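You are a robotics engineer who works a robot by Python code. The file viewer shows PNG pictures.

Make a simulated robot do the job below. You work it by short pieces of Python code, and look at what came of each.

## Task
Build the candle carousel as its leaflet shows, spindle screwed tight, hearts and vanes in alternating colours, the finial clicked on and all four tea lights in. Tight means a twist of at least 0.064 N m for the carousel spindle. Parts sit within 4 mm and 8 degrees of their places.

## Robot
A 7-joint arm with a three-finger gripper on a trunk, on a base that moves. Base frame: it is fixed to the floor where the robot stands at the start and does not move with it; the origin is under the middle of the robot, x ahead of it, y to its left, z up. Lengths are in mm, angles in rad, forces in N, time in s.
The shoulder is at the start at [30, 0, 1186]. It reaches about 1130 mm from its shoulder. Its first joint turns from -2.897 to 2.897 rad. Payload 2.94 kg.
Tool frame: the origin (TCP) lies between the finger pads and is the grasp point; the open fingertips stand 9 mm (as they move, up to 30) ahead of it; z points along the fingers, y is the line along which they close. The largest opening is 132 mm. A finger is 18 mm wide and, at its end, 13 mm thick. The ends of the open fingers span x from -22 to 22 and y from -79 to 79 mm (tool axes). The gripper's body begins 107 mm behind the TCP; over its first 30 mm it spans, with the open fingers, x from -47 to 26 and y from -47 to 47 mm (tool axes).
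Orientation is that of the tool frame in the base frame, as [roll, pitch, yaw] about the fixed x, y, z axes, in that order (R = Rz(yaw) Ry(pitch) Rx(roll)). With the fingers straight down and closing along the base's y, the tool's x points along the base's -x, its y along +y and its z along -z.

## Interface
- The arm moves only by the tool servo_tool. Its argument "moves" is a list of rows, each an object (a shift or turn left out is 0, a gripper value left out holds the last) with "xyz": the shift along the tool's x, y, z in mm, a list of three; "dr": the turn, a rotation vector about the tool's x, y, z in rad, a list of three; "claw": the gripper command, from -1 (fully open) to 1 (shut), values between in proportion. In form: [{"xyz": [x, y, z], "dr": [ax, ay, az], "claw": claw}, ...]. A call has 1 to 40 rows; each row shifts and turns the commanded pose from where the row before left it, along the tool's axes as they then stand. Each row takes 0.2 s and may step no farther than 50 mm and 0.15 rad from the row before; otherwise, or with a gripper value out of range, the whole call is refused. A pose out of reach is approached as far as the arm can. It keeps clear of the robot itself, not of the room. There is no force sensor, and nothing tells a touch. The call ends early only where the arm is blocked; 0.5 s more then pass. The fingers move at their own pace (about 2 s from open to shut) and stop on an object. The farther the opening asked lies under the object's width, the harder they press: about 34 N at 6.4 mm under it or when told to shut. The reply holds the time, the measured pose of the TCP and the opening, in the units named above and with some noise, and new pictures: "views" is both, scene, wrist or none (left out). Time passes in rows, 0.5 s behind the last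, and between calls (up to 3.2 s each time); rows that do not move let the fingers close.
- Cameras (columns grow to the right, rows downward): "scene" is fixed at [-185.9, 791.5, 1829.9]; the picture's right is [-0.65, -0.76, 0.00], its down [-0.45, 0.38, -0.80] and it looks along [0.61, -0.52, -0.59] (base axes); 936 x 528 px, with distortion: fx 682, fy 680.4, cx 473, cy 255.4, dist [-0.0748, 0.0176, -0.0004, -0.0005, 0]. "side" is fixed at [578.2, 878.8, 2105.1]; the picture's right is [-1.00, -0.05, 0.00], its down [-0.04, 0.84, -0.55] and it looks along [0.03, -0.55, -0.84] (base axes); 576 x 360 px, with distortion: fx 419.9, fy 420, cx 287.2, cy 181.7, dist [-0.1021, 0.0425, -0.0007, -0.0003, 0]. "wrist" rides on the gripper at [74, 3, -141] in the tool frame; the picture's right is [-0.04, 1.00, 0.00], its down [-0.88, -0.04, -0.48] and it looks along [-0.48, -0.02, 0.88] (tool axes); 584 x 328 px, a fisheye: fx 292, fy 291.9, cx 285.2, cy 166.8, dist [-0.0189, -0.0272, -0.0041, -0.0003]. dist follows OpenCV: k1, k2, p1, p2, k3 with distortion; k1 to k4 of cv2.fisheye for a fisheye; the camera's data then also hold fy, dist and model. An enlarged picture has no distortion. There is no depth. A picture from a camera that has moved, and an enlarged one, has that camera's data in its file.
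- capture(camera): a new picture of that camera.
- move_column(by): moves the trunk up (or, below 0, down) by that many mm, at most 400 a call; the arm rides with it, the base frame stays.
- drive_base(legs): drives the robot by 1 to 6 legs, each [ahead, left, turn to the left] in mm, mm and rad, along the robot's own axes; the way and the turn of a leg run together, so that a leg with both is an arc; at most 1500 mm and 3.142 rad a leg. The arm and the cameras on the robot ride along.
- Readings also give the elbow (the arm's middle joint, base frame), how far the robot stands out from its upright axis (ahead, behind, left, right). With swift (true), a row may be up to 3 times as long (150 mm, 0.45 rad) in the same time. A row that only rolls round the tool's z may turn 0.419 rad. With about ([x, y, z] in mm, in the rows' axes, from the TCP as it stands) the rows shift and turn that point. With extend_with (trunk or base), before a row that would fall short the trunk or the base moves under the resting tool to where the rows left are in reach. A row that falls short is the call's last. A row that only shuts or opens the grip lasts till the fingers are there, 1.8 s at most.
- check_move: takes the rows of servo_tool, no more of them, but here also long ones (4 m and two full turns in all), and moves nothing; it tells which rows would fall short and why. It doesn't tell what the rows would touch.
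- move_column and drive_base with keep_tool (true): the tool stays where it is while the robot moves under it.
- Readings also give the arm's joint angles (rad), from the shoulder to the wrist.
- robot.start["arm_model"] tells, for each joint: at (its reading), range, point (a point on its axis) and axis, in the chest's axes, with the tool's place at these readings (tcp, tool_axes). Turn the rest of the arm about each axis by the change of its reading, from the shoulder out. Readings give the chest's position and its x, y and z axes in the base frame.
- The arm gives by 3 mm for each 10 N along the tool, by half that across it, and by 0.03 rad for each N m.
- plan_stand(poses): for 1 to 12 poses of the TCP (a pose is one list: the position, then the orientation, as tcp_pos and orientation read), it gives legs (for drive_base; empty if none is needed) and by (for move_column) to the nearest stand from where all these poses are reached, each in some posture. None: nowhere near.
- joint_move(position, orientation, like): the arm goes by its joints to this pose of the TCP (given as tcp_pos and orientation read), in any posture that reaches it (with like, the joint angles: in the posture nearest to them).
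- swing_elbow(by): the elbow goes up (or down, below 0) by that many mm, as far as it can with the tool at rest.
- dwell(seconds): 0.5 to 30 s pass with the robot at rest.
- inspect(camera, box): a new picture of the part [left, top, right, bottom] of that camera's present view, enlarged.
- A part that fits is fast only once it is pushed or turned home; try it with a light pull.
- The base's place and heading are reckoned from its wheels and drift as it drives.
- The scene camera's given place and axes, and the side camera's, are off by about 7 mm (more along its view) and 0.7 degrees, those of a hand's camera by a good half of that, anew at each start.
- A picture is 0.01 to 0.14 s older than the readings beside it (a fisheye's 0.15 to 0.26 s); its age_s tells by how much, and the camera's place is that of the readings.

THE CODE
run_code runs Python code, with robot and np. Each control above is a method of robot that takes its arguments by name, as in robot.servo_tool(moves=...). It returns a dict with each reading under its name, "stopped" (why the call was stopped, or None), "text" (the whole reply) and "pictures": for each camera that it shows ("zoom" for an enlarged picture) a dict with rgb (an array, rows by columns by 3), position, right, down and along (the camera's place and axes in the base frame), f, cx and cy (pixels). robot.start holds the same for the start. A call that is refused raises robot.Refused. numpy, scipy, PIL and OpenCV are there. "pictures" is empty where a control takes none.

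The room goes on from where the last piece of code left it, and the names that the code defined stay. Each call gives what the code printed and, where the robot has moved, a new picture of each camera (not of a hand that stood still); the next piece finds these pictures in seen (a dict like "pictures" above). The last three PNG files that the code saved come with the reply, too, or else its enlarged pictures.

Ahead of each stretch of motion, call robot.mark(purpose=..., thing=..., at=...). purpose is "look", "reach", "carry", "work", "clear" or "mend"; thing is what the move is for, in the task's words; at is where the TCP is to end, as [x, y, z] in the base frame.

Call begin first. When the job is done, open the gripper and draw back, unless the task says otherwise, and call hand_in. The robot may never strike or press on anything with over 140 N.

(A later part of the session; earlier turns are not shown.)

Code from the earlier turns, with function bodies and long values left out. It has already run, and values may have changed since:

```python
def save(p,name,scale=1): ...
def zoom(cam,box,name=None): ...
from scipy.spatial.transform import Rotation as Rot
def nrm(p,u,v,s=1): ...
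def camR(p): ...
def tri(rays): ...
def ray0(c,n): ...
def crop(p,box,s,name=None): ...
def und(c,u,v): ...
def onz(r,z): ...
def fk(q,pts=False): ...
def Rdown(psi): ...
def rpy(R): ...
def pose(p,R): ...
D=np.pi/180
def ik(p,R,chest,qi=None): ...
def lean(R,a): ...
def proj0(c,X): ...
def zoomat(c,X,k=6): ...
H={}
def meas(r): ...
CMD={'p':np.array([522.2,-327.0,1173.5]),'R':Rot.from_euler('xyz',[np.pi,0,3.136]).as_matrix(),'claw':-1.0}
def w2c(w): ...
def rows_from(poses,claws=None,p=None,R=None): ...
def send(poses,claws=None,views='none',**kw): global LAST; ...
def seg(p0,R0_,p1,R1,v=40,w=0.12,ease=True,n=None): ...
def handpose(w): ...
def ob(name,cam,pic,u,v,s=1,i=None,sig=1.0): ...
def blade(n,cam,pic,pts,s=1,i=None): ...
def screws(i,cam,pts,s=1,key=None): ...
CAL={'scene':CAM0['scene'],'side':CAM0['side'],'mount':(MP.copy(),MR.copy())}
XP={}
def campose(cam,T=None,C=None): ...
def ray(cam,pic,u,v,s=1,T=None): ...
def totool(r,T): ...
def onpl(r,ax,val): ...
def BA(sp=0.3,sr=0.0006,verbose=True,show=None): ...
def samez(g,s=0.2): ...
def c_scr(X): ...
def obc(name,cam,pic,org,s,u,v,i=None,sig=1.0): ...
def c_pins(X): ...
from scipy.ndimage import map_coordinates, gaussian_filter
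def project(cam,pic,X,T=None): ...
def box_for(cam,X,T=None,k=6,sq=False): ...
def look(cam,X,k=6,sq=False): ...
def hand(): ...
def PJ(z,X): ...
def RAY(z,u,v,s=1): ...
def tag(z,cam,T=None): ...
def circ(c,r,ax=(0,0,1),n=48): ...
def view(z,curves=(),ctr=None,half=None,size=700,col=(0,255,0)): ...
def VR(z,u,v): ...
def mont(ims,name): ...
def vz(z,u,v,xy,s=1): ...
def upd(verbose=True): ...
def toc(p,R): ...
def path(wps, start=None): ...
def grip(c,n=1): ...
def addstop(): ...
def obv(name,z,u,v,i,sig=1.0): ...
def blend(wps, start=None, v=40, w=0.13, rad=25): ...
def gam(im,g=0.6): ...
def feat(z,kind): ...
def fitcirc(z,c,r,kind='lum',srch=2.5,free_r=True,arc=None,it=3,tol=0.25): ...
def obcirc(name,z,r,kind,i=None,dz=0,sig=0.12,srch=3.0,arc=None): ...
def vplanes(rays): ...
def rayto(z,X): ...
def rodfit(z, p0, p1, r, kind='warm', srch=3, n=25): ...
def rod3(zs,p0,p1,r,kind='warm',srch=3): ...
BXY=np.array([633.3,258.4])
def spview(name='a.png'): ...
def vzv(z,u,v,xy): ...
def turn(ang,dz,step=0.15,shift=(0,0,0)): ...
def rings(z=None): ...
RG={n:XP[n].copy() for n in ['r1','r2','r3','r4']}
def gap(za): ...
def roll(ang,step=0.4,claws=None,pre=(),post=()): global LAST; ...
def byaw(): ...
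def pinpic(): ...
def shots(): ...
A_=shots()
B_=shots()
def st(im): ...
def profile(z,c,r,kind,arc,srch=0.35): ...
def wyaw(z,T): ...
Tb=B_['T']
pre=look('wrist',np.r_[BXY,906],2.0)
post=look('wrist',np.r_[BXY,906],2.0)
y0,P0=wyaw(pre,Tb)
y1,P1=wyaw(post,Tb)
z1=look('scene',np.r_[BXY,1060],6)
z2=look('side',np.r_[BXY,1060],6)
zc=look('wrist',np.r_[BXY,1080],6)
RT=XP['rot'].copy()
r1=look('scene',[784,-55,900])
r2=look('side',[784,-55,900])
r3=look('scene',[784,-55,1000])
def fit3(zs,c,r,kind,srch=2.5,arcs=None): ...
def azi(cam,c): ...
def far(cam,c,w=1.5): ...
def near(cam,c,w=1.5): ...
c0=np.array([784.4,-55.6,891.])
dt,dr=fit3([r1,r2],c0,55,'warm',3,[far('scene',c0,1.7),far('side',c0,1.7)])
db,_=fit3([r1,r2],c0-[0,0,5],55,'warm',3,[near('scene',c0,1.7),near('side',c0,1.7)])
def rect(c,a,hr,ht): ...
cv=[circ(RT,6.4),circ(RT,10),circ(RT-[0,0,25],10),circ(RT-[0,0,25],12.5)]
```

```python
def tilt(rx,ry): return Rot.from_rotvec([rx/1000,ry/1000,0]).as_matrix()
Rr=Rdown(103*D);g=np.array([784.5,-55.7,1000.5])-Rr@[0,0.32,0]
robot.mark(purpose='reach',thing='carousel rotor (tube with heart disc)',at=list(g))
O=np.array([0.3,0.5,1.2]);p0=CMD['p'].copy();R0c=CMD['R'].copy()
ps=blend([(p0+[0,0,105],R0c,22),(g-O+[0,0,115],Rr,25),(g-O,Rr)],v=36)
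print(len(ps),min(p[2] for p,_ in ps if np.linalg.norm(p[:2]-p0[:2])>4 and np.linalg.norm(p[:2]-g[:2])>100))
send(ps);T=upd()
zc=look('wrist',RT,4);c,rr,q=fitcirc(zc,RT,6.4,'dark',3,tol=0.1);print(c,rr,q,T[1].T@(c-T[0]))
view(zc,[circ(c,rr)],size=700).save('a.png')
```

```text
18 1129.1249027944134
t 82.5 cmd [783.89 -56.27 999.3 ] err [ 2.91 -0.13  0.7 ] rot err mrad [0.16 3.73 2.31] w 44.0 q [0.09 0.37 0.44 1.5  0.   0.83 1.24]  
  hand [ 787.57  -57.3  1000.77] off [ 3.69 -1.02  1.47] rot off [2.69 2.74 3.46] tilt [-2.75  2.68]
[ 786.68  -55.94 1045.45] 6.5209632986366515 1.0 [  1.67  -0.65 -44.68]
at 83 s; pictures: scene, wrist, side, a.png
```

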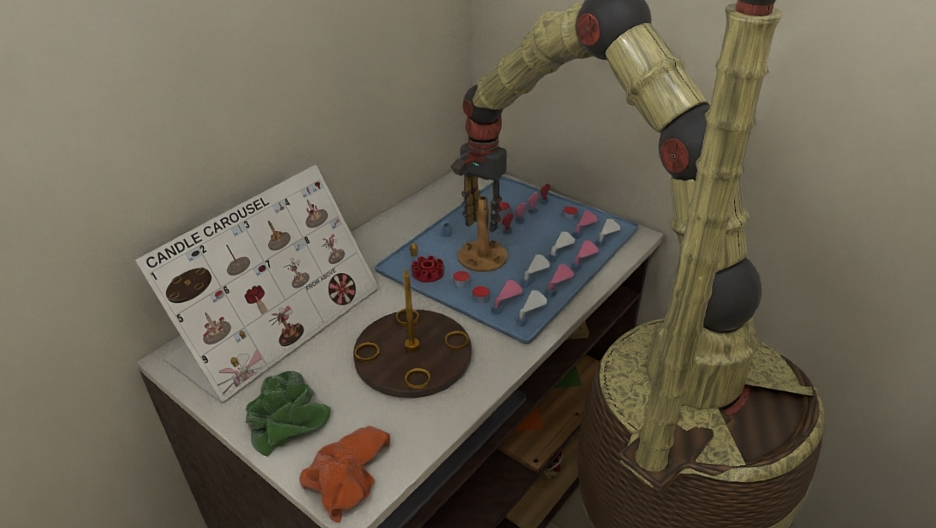

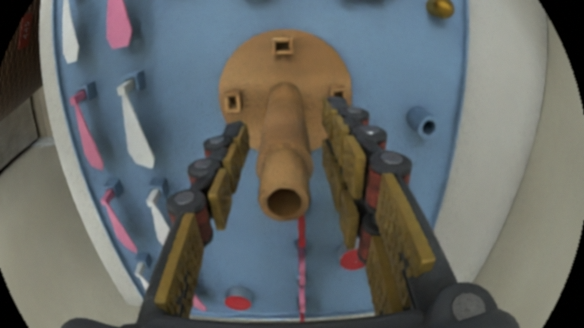

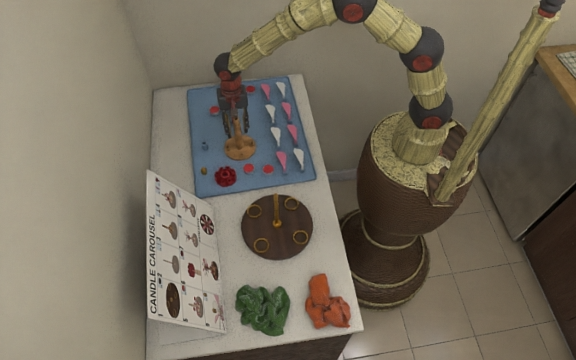

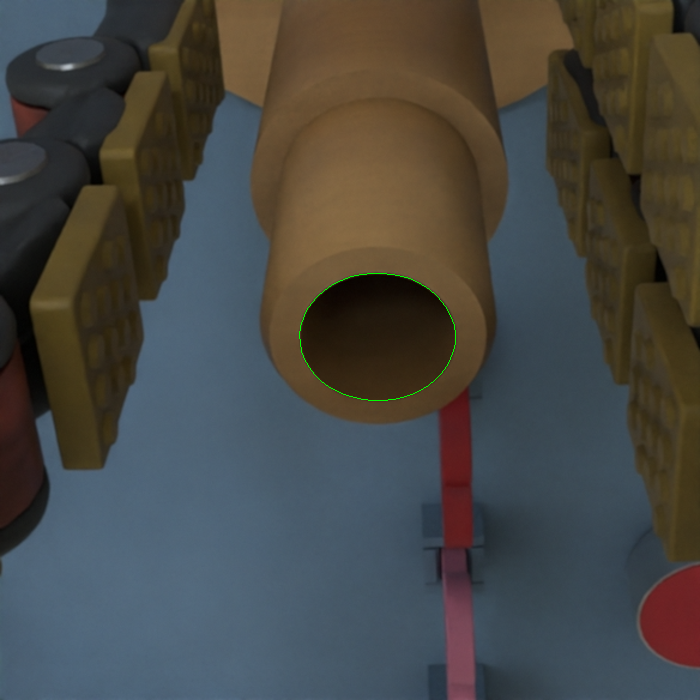

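```python
def shift_tool(v): return CMD['p']+CMD['R']@np.array(v,float)
p1=shift_tool([2.0,-1.0,0])
send([(p1,CMD['R'])]*2,[w2c(30),w2c(17)]);T=upd()
zc=look('wrist',RT,4);c,rr,q=fitcirc(zc,RT,6.4,'dark',4,tol=0.1);print(c,rr,q,T[1].T@(c-T[0]))
r1=look('scene',[784,-55,900]);r2=look('side',[784,-55,900])
dt,dr=fit3([r1,r2],dt,57.7,'warm',3,[far('scene',c0,1.7),far('side',c0,1.7)])
view(zc,[circ(c,rr)],size=700).save('a.png')
```

```text
t 84.2 cmd [782.46 -54.55 999.3 ] err [1.34 0.05 0.1 ] rot err mrad [-0.29  5.67  2.31] w 24.9 q [0.08 0.37 0.44 1.5  0.   0.83 1.25]  
  hand [785.18 -54.52 998.12] off [ 2.72  0.03 -1.18] rot off [0.35 3.67 3.97] tilt [-3.67  0.34]
[ 785.46  -54.45 1045.45] 6.347825791762365 1.0 [  0.06   0.12 -47.33]
  fit3 [784.06 -55.52 890.64] r [np.float64(57.76), np.float64(57.77)] q [0.65, 0.77] miss [0.04 0.04]
at 84 s; pictures: scene, wrist, side, a.png
```

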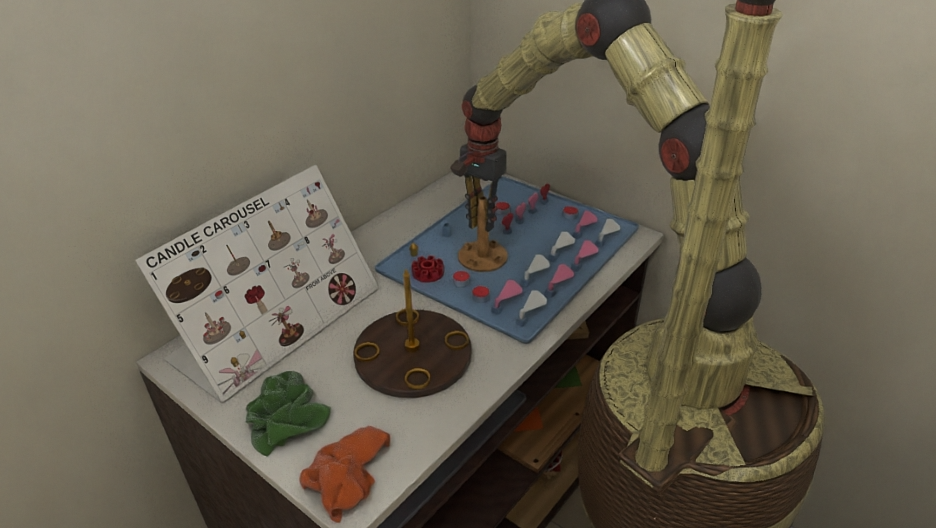

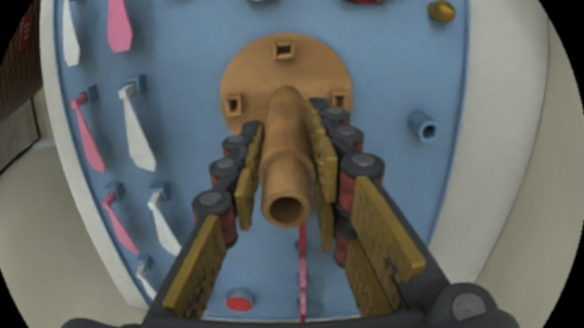

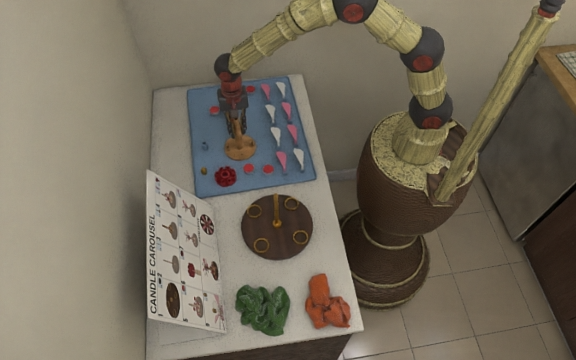

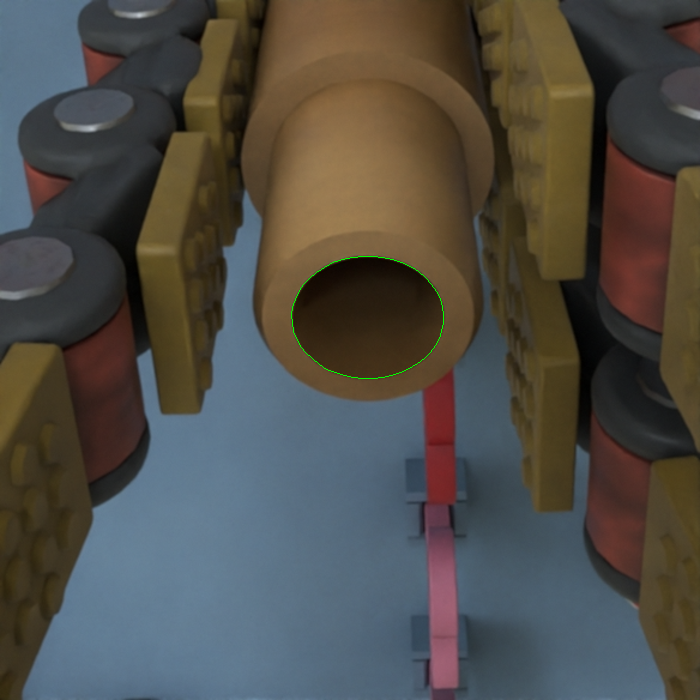

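```python
rings();BXY=((RG['r2']+RG['r4'])/2)[:2].copy()
z1=look('scene',np.r_[BXY,1040],6);z2=look('side',np.r_[BXY,1040],6)
a,b=rod3([z1,z2],np.r_[BXY,990],np.r_[BXY,1075],6,srch=2);print(a,b)
mont([view(z_,[circ(np.r_[BXY,1091.4],2),circ(np.r_[BXY,1080.4],6)],np.r_[BXY,1080],20,600) for z_ in (z1,z2)],'a.png')
robot.mark(purpose='carry',thing='carousel rotor (tube with heart disc)',at=[633.6,258,1026])
Rt=tilt(3.3,-3)@Rdown(105*D);tg=np.r_[BXY,1214]-Rt@[0,0.3,0]-[0.5,0.8,0]
p0=CMD['p'].copy();R0c=CMD['R'].copy()
ps=seg(p0,R0c,p0+[0,0,15],R0c,v=8,ease=False)
ps+=blend([(p0+[0,0,150],R0c,70),(np.r_[(0.45*p0+0.55*tg)[:2],1242],Rt,70),(tg+[0,0,24],Rt,20),(tg,Rt)],start=ps[-1],v=36)
print([(round(np.linalg.norm(p[:2]-BXY)),round(p[2]-114.7)) for p,_ in ps])
send(ps);T=upd()
def disc(zc):
    c0=np.r_[BXY,zc];r1=look('scene',c0);r2=look('side',c0)
    dt,_=fit3([r1,r2],c0,57.7,'warm',4,[far('scene',c0,1.7),far('side',c0,1.7)])
    db,_=fit3([r1,r2],dt-[0,0,6],57.7,'warm',2,[near('scene',c0,1.7),near('side',c0,1.7)])
    mont([view(z_,[circ(dt,57.7),circ(db,57.7)],c0,70,800) for z_ in (r1,r2)],'b.png');return dt,db,r1,r2
dt,db,r1,r2=disc(1106)
```

```text
base centre [633.71 257.89] yaw 60.04 150.11
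   scene [0.25 0.1 ] [ 0.55  0.84 -0.  ] -0.23
   side [-0.28 -0.14] [ 1.    0.09 -0.  ] -0.2
[633.39 258.4  990.  ] [ 633.55  258.11 1075.  ]
[(346, 892), (346, 900), (346, 915), (346, 949), (345, 983), (336, 1016), (316, 1043), (288, 1063), (258, 1078), (227, 1093), (196, 1107), (163, 1117), (130, 1123), (96, 1126), (62, 1125), (28, 1124), (1, 1111), (1, 1099)]
t 88.3 cmd [ 632.92  257.01 1214.  ] err [2.68 1.09 2.4 ] rot err mrad [1.68 3.72 1.41] w 24.9 q [-0.52  0.03  0.32  1.62  0.01  1.18  1.82]  
  hand [ 636.11  257.33 1216.35] off [3.19 0.32 2.35] rot off [-0.01  3.75  3.62] tilt [-0.76  3.3 ]
  fit3 [ 635.81  257.48 1106.5 ] r [np.float64(57.79), np.float64(57.67)] q [0.65, 0.68] miss [0.05 0.05]
  fit3 [ 635.71  257.64 1100.91] r [np.float64(57.88), np.float64(57.52)] q [0.67, 0.87] miss [0.18 0.18]
at 88 s; pictures: scene, wrist, side, a.png, b.png
```

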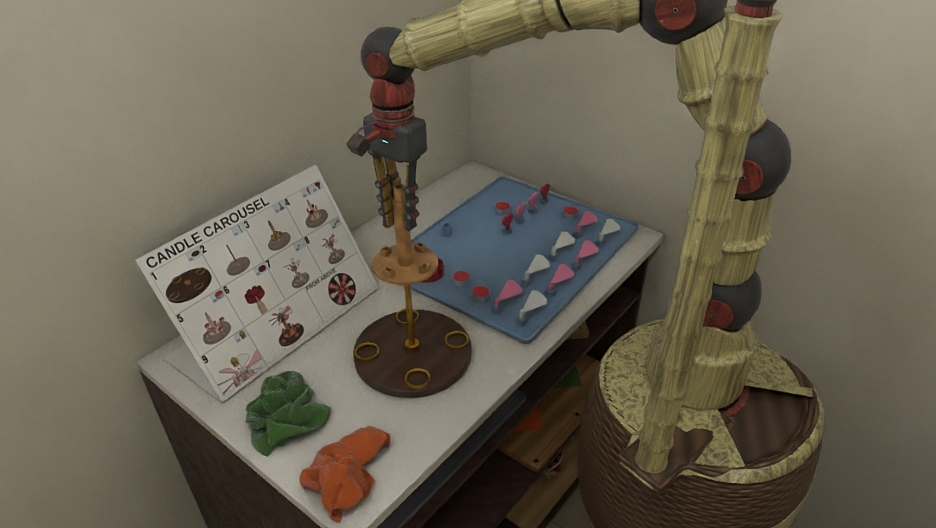

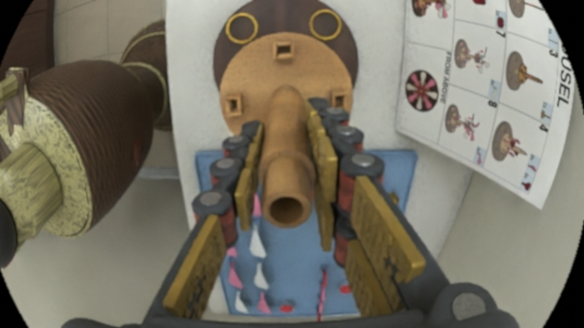

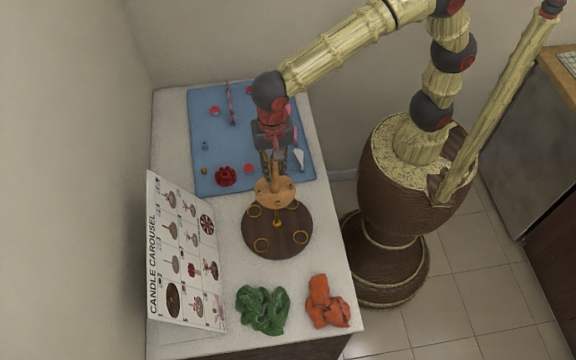

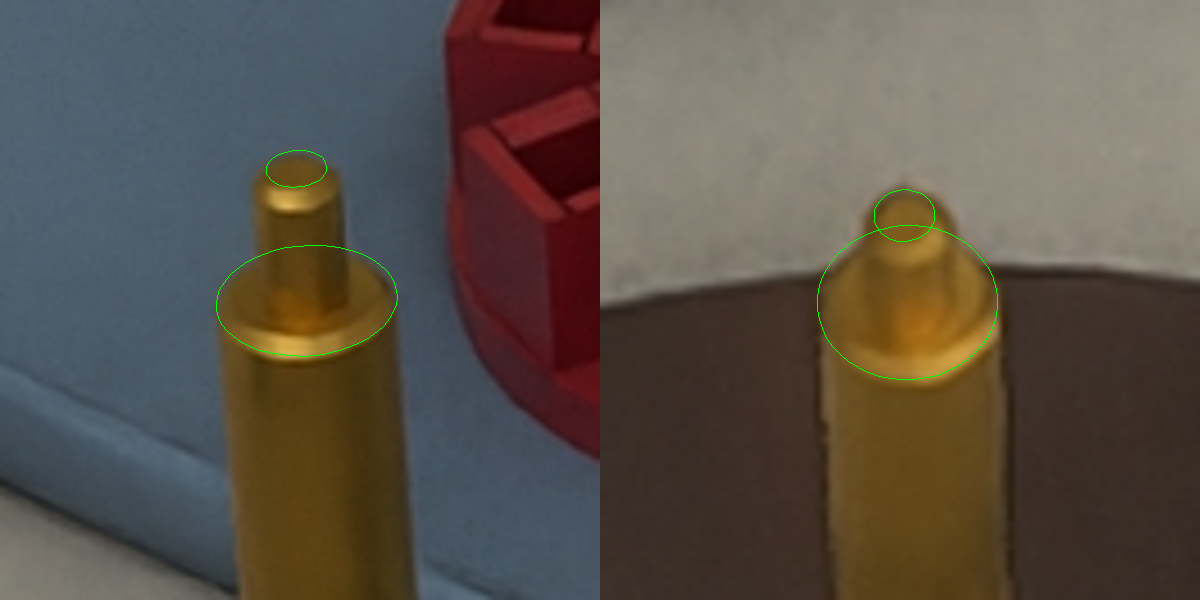

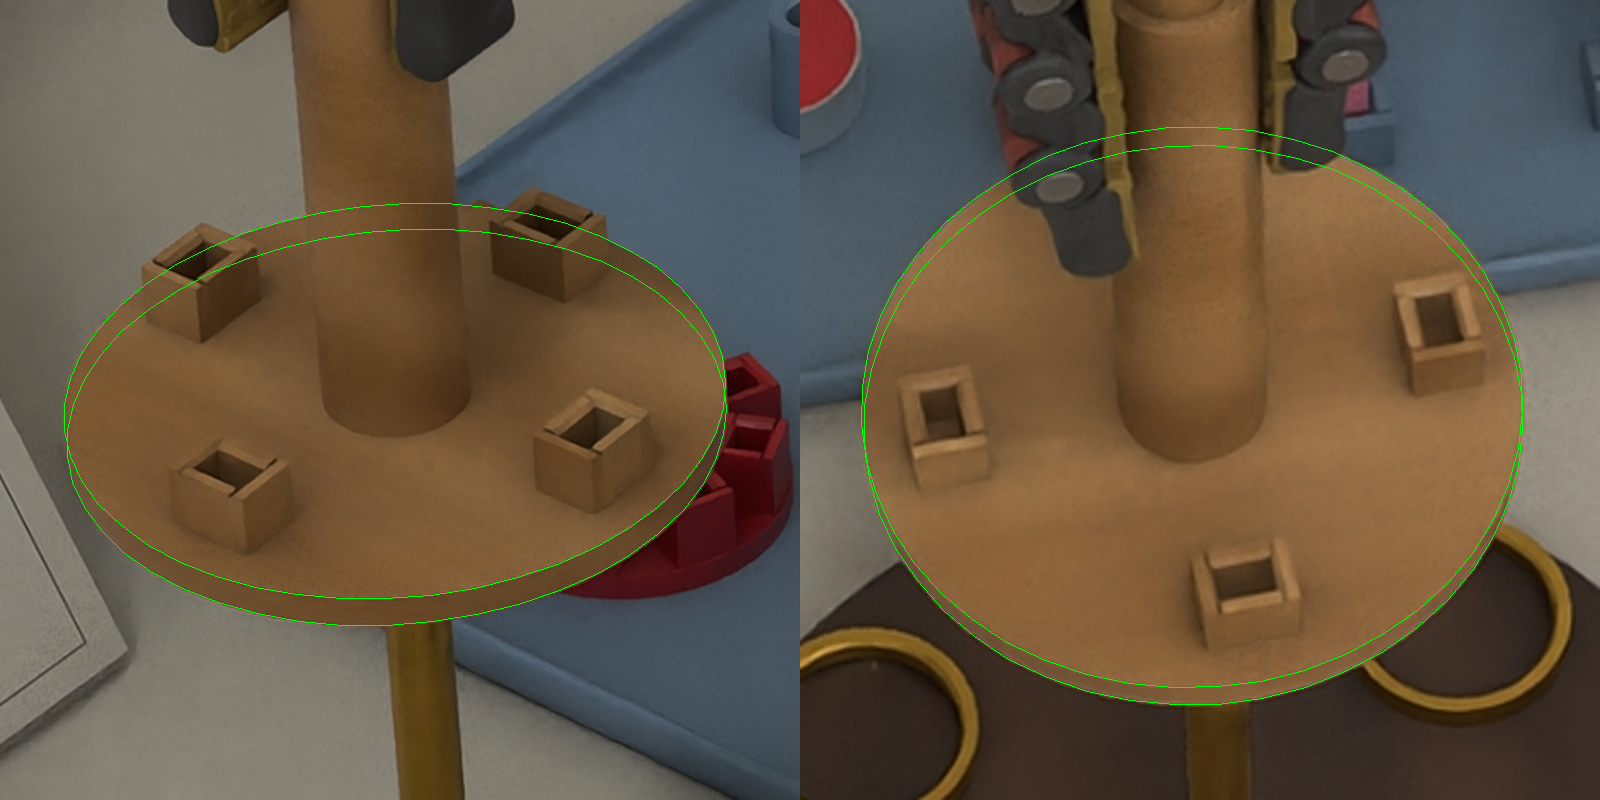

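```python
z1=look('scene',[635.7,257.5,1190],4.5);z2=look('side',[635.7,257.5,1190],6)
c,rr,q=fitcirc(z1,[635.7,257.5,1261.5],6.4,'dark',3);print(c,rr,q)
a,b=rod3([z1,z2],np.array([635.7,257.5,1115]),np.array([635.7,257.5,1225]),13,'warm',2.5);print(a,b)
cv=[circ(c,6.4),circ(c-[0,0,26],13),circ(dt,13)]
mont([view(z_,cv,[635.7,257.5,1190],75,800) for z_ in (z1,z2)],'a.png')
zc=look('wrist',dt,2.4);cw,rr,q=fitcirc(zc,dt,57.7,'warm',4,arc=(105*D-1.6,105*D+1.6));print('disc in tool',T[1].T@(cw-T[0]),rr,q)
```

```text
[ 635.67  257.43 1261.5 ] 6.368893854776936 0.9444444444444444
   scene [ 0.24 -0.37] [ 0.55  0.84 -0.  ] -0.21
   side [ 1.21 -0.81] [ 1.    0.09 -0.  ] -0.83
[ 636.97  256.96 1115.  ] [ 634.88  257.6  1225.  ]
disc in tool [ -0.9    0.73 109.85] 58.09146610160114 1.0
at 88 s; pictures: a.png
```

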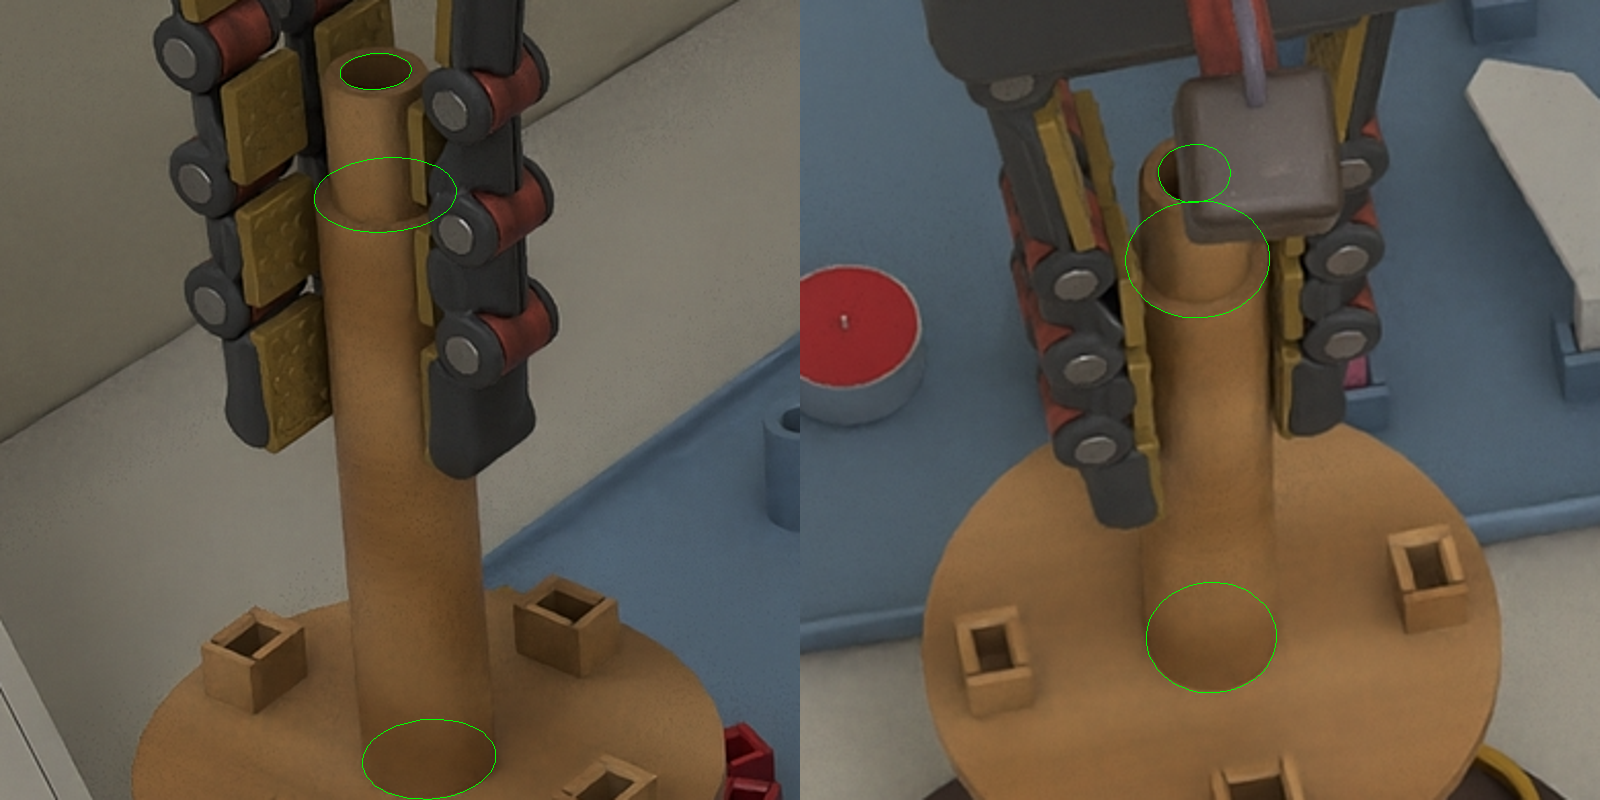

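```python
p0=CMD['p']+[-2.2,0.5,0];R=CMD['R']
send([(p0+[0,0,-z_],R) for z_ in (3,8,13,16)]);T=upd()
dt,db,r1,r2=disc(1090.5)
```

```text
t 90.1 cmd [ 630.72  257.51 1198.  ] err [1.18 0.39 2.4 ] rot err mrad [2.2  1.79 1.4 ] w 24.9 q [-0.52  0.02  0.34  1.64  0.    1.14  1.82]  
  hand [ 630.83  257.64 1198.01] off [0.11 0.12 0.01] rot off [0.81 2.44 2.73] tilt [0.55 4.12]
  fit3 [ 632.03  256.84 1090.59] r [np.float64(57.75), np.float64(57.78)] q [0.57, 0.68] miss [0.08 0.08]
  fit3 [ 631.87  256.69 1084.59] r [np.float64(57.77), np.float64(57.68)] q [0.75, 0.88] miss [0.01 0.01]
at 90 s; pictures: scene, wrist, side, b.png
```

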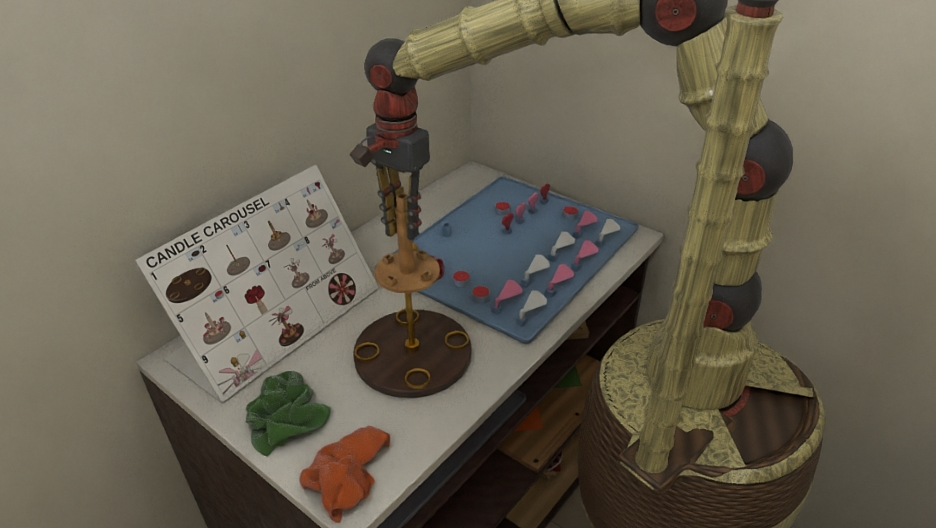

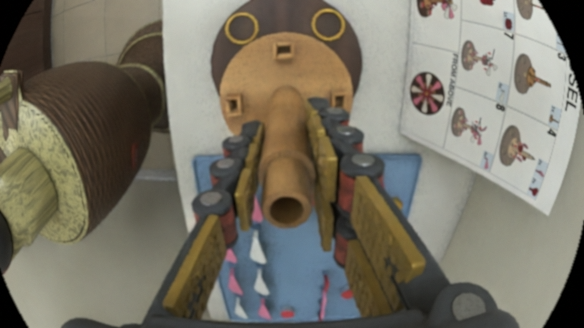

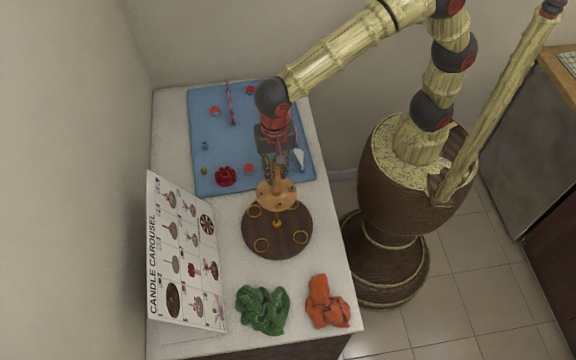

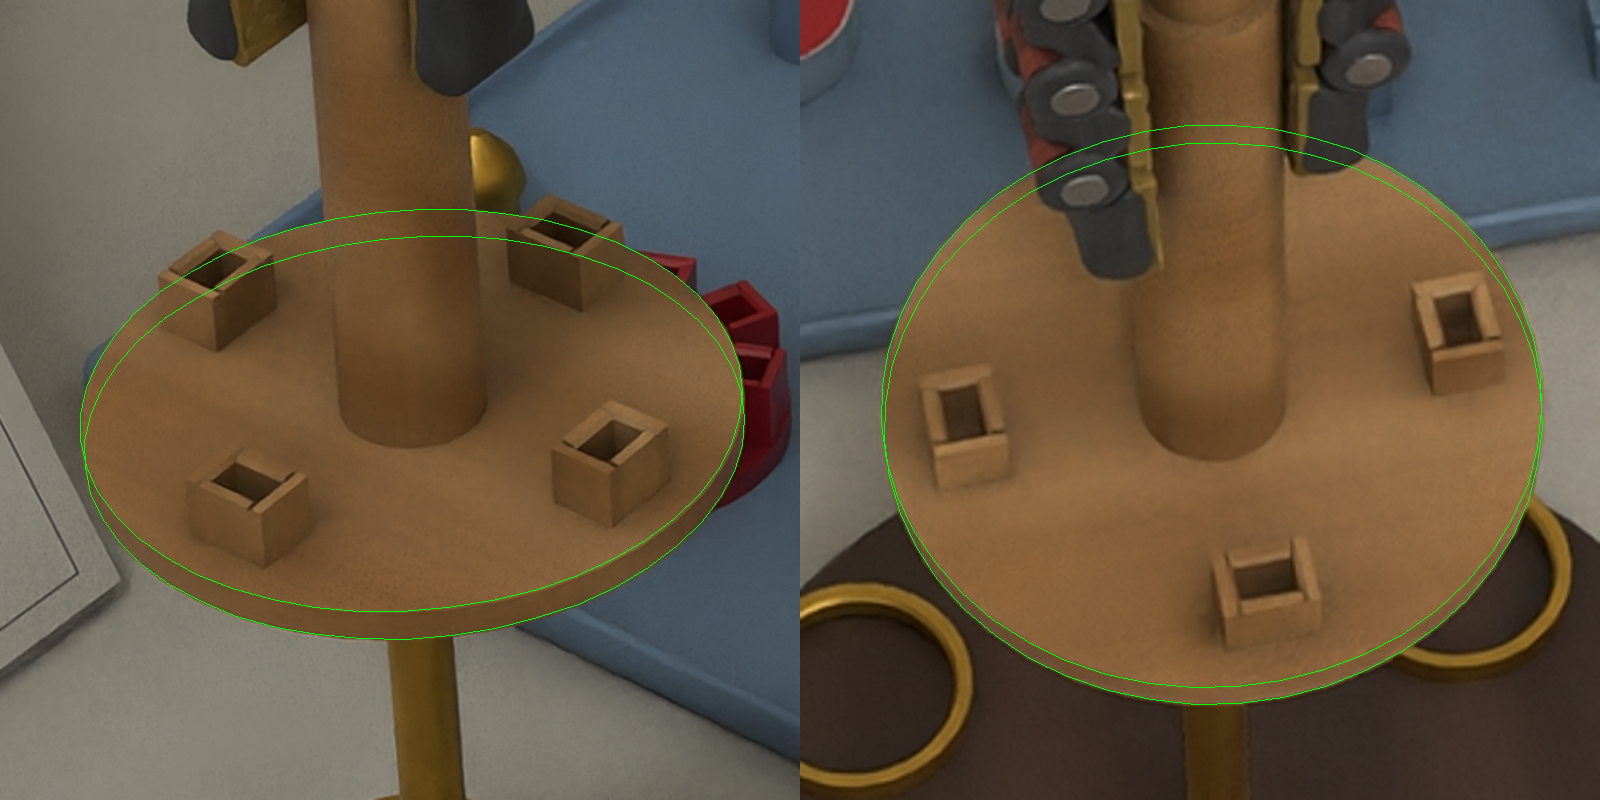

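```python
p0=CMD['p']+[1.5,1.15,0];R=CMD['R']
send([(p0+[0,0,-z_],R) for z_ in (0.8,2,4,6.5)]);T=upd()
dt,db,r1,r2=disc(1084)
```

```text
t 91.1 cmd [ 632.22  258.66 1191.5 ] err [-0.52  0.54  1.7 ] rot err mrad [-1.79  5.05  3.41] w 24.9 q [-0.52  0.03  0.34  1.64  0.    1.12  1.82]  
  hand [ 632.39  257.67 1192.45] off [ 0.17 -1.    0.95] rot off [-1.02  2.3   1.98] tilt [0.69 2.29]
  fit3 [ 633.29  257.64 1084.27] r [np.float64(57.66), np.float64(57.7)] q [0.62, 0.68] miss [0.02 0.02]
  fit3 [ 633.12  257.49 1078.18] r [np.float64(57.7), np.float64(57.77)] q [0.82, 0.85] miss [0.07 0.07]
at 91 s; pictures: scene, wrist, side, b.png
```

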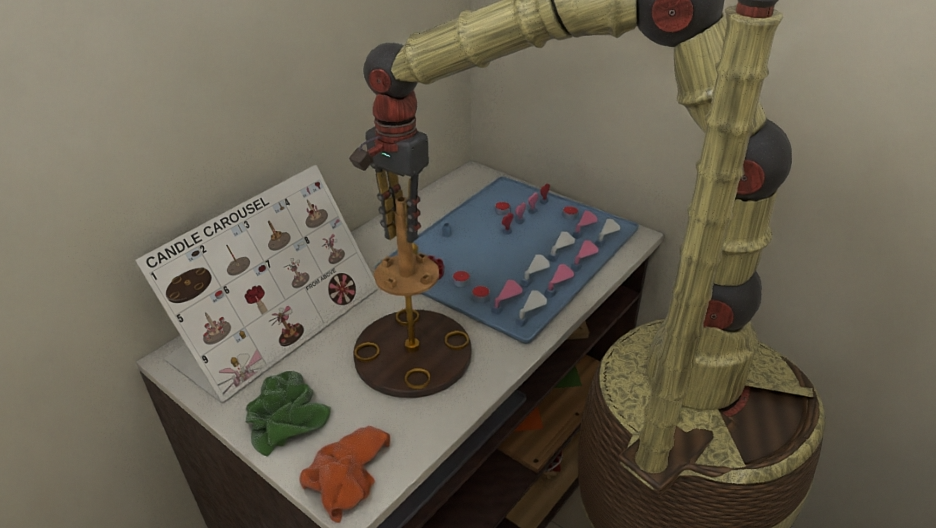

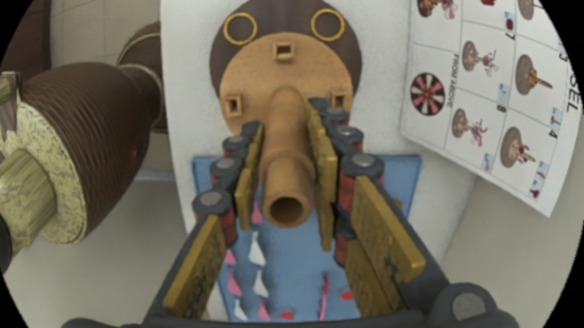

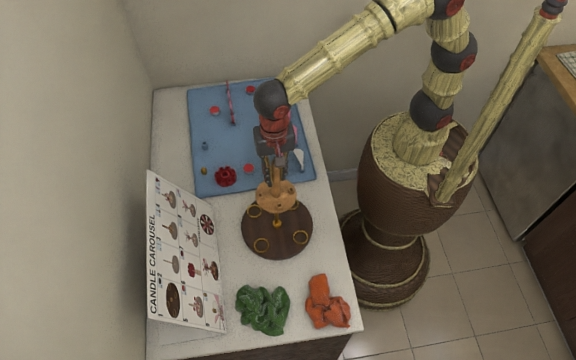

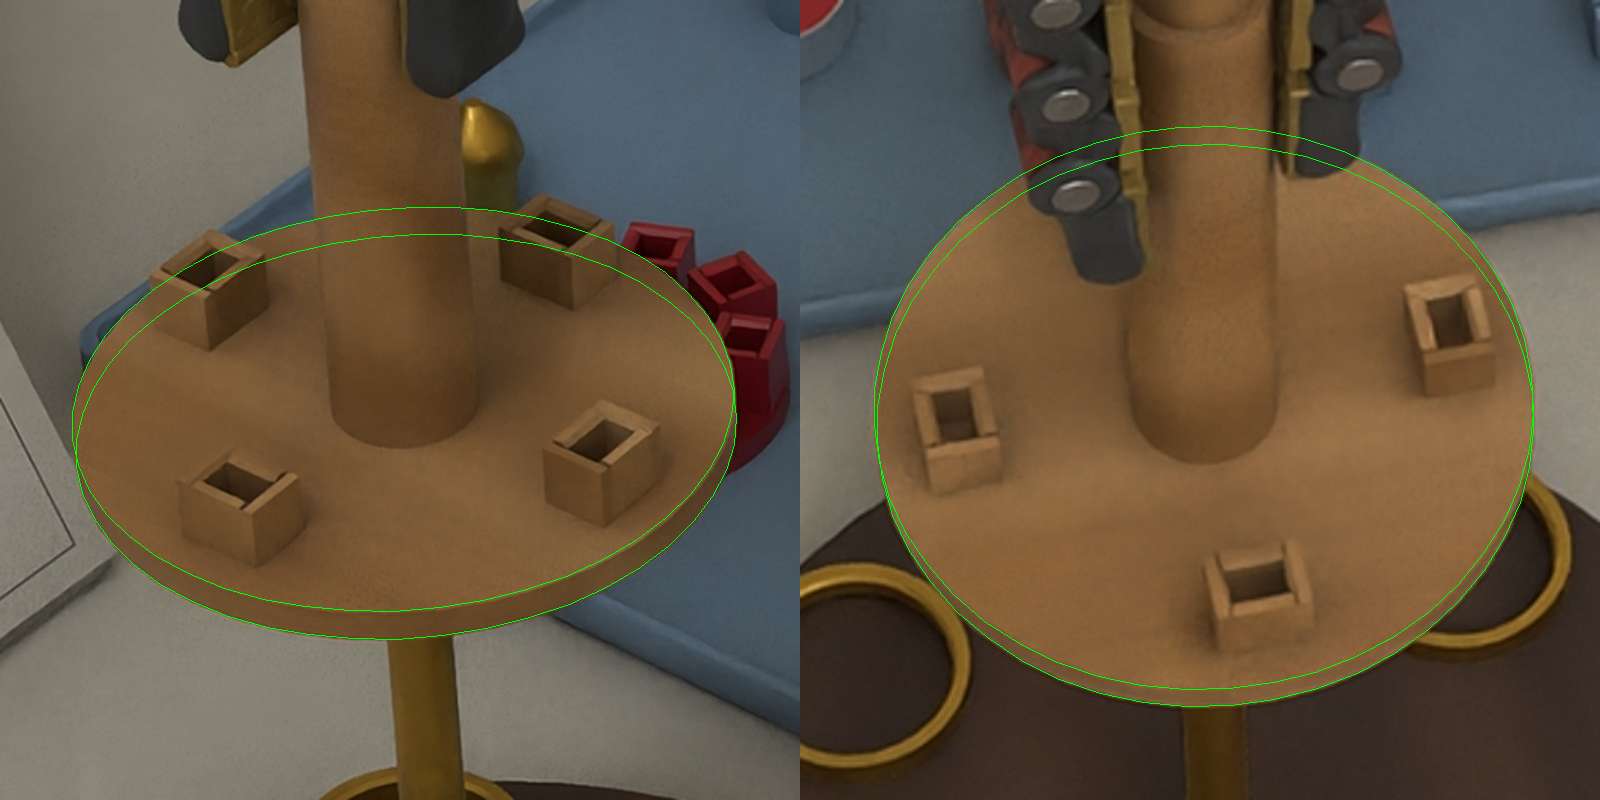

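```python
p0=CMD['p']+[0.3,0.4,0];R=CMD['R']
zs=[4,10,18,28,40,54,68,82,96,110,124,138,149,157,162]
send([(p0+[0,0,-z_],R) for z_ in zs]);T=upd()
dt,db,r1,r2=disc(922.3);rings()
```

```text
t 95.1 cmd [ 632.52  259.06 1029.5 ] err [1.78 0.54 1.3 ] rot err mrad [-1.08  6.28  1.42] w 24.9 q [-0.52  0.14  0.5   1.71  0.    0.79  1.82]  
  hand [ 633.86  259.32 1031.36] off [1.34 0.26 1.87] rot off [-0.71  5.86  2.96] tilt [-2.87  2.59]
  fit3 [634.1  258.23 922.4 ] r [np.float64(57.72), np.float64(57.78)] q [0.65, 0.65] miss [0.03 0.03]
  fit3 [634.21 258.06 916.28] r [np.float64(57.7), np.float64(57.65)] q [0.93, 0.87] miss [0.09 0.09]
  base centre [633.73 257.9 ] yaw 60.05 150.12
at 95 s; pictures: scene, wrist, side, b.png
```

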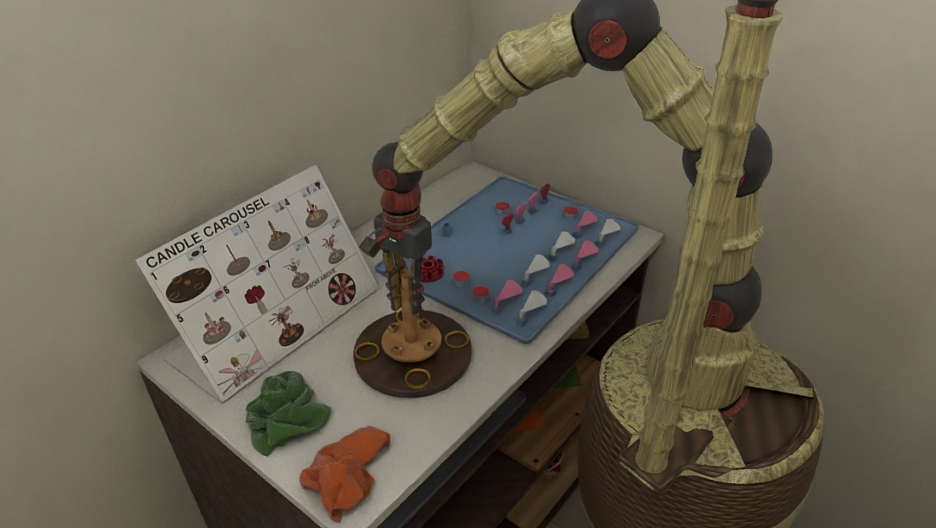

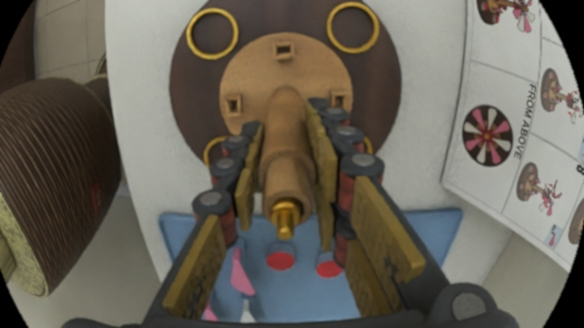

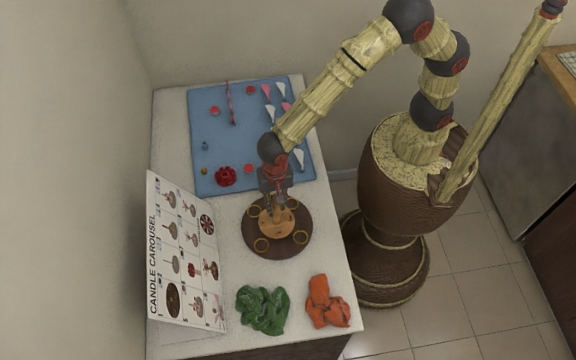

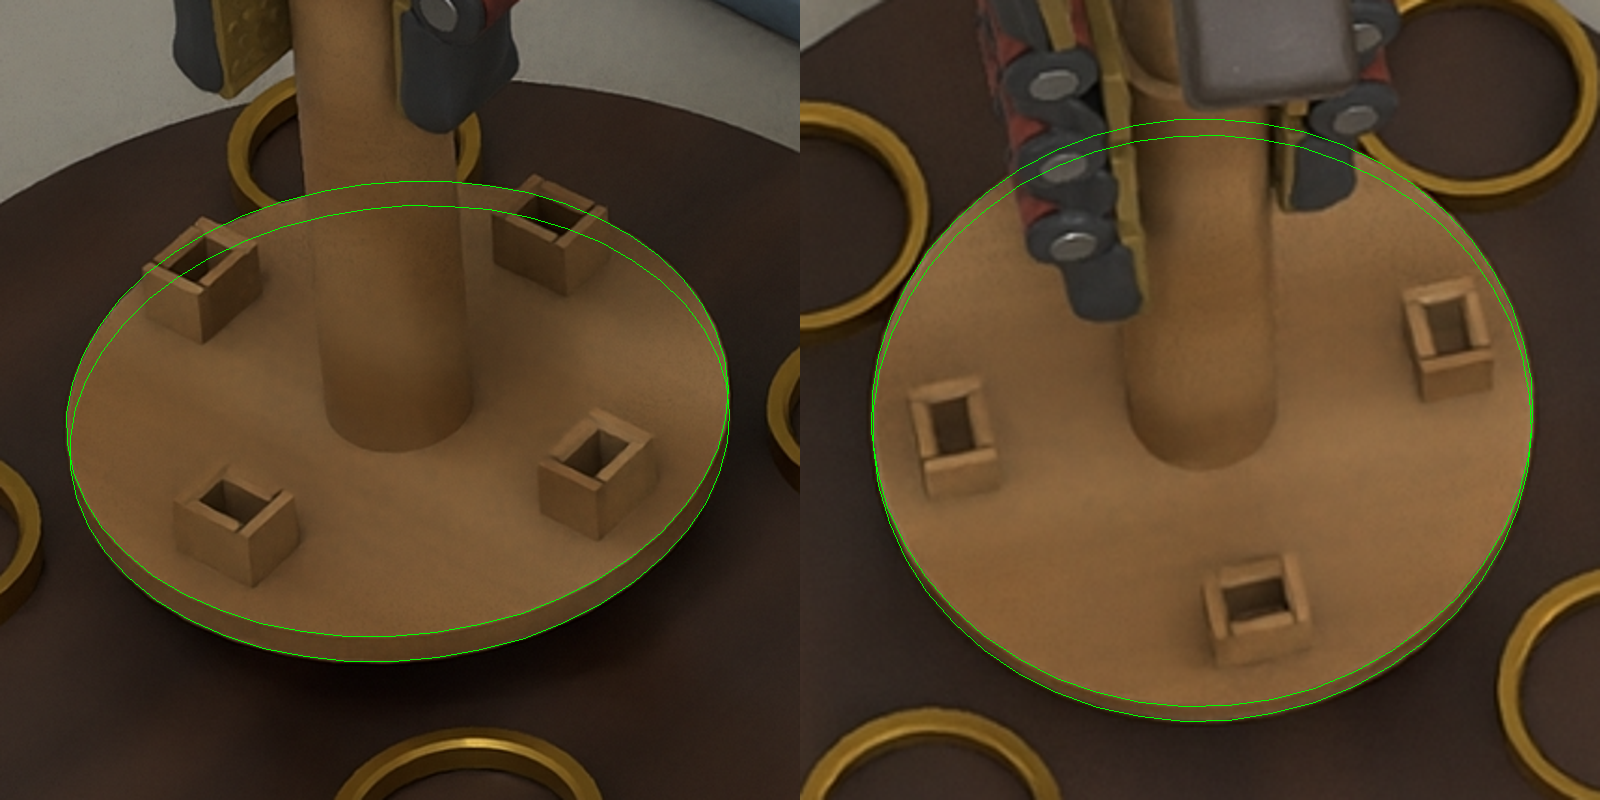

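```python
robot.mark(purpose='work',thing='carousel rotor (tube with heart disc)',at=[633.6,258,1025])
p0=CMD['p']+[-0.3,-0.1,0];R=CMD['R']
send([(p0+[0,0,-z_],R) for z_ in (3,5.5,7.5,8.5)]);T=upd()
dt,db,r1,r2=disc(917.3)
# the hearts and their holders, for the next step
hz=[look('scene',[835,-230,915]),look('side',[835,-230,915])]
mont([view(z_,[],[830,-205,915],75,900) for z_ in hz],'a.png')
```

```text
t 96.0 cmd [ 632.22  258.96 1021.  ] err [1.98 1.24 5.6 ] rot err mrad [-1.09  6.28  4.42] w 24.9 q [-0.52  0.14  0.5   1.71  0.01  0.78  1.82]  
  hand [ 632.33  258.85 1027.25] off [ 0.11 -0.11  6.25] rot off [-0.3  5.1  1.1] tilt [-2.11  3.  ]
  fit3 [633.97 258.34 917.64] r [np.float64(57.73), np.float64(57.7)] q [0.67, 0.72] miss [0.03 0.03]
  fit3 [634.03 258.34 911.48] r [np.float64(57.69), np.float64(57.58)] q [0.9, 0.73] miss [0.03 0.03]
at 96 s; pictures: scene, wrist, side, b.png, a.png
```

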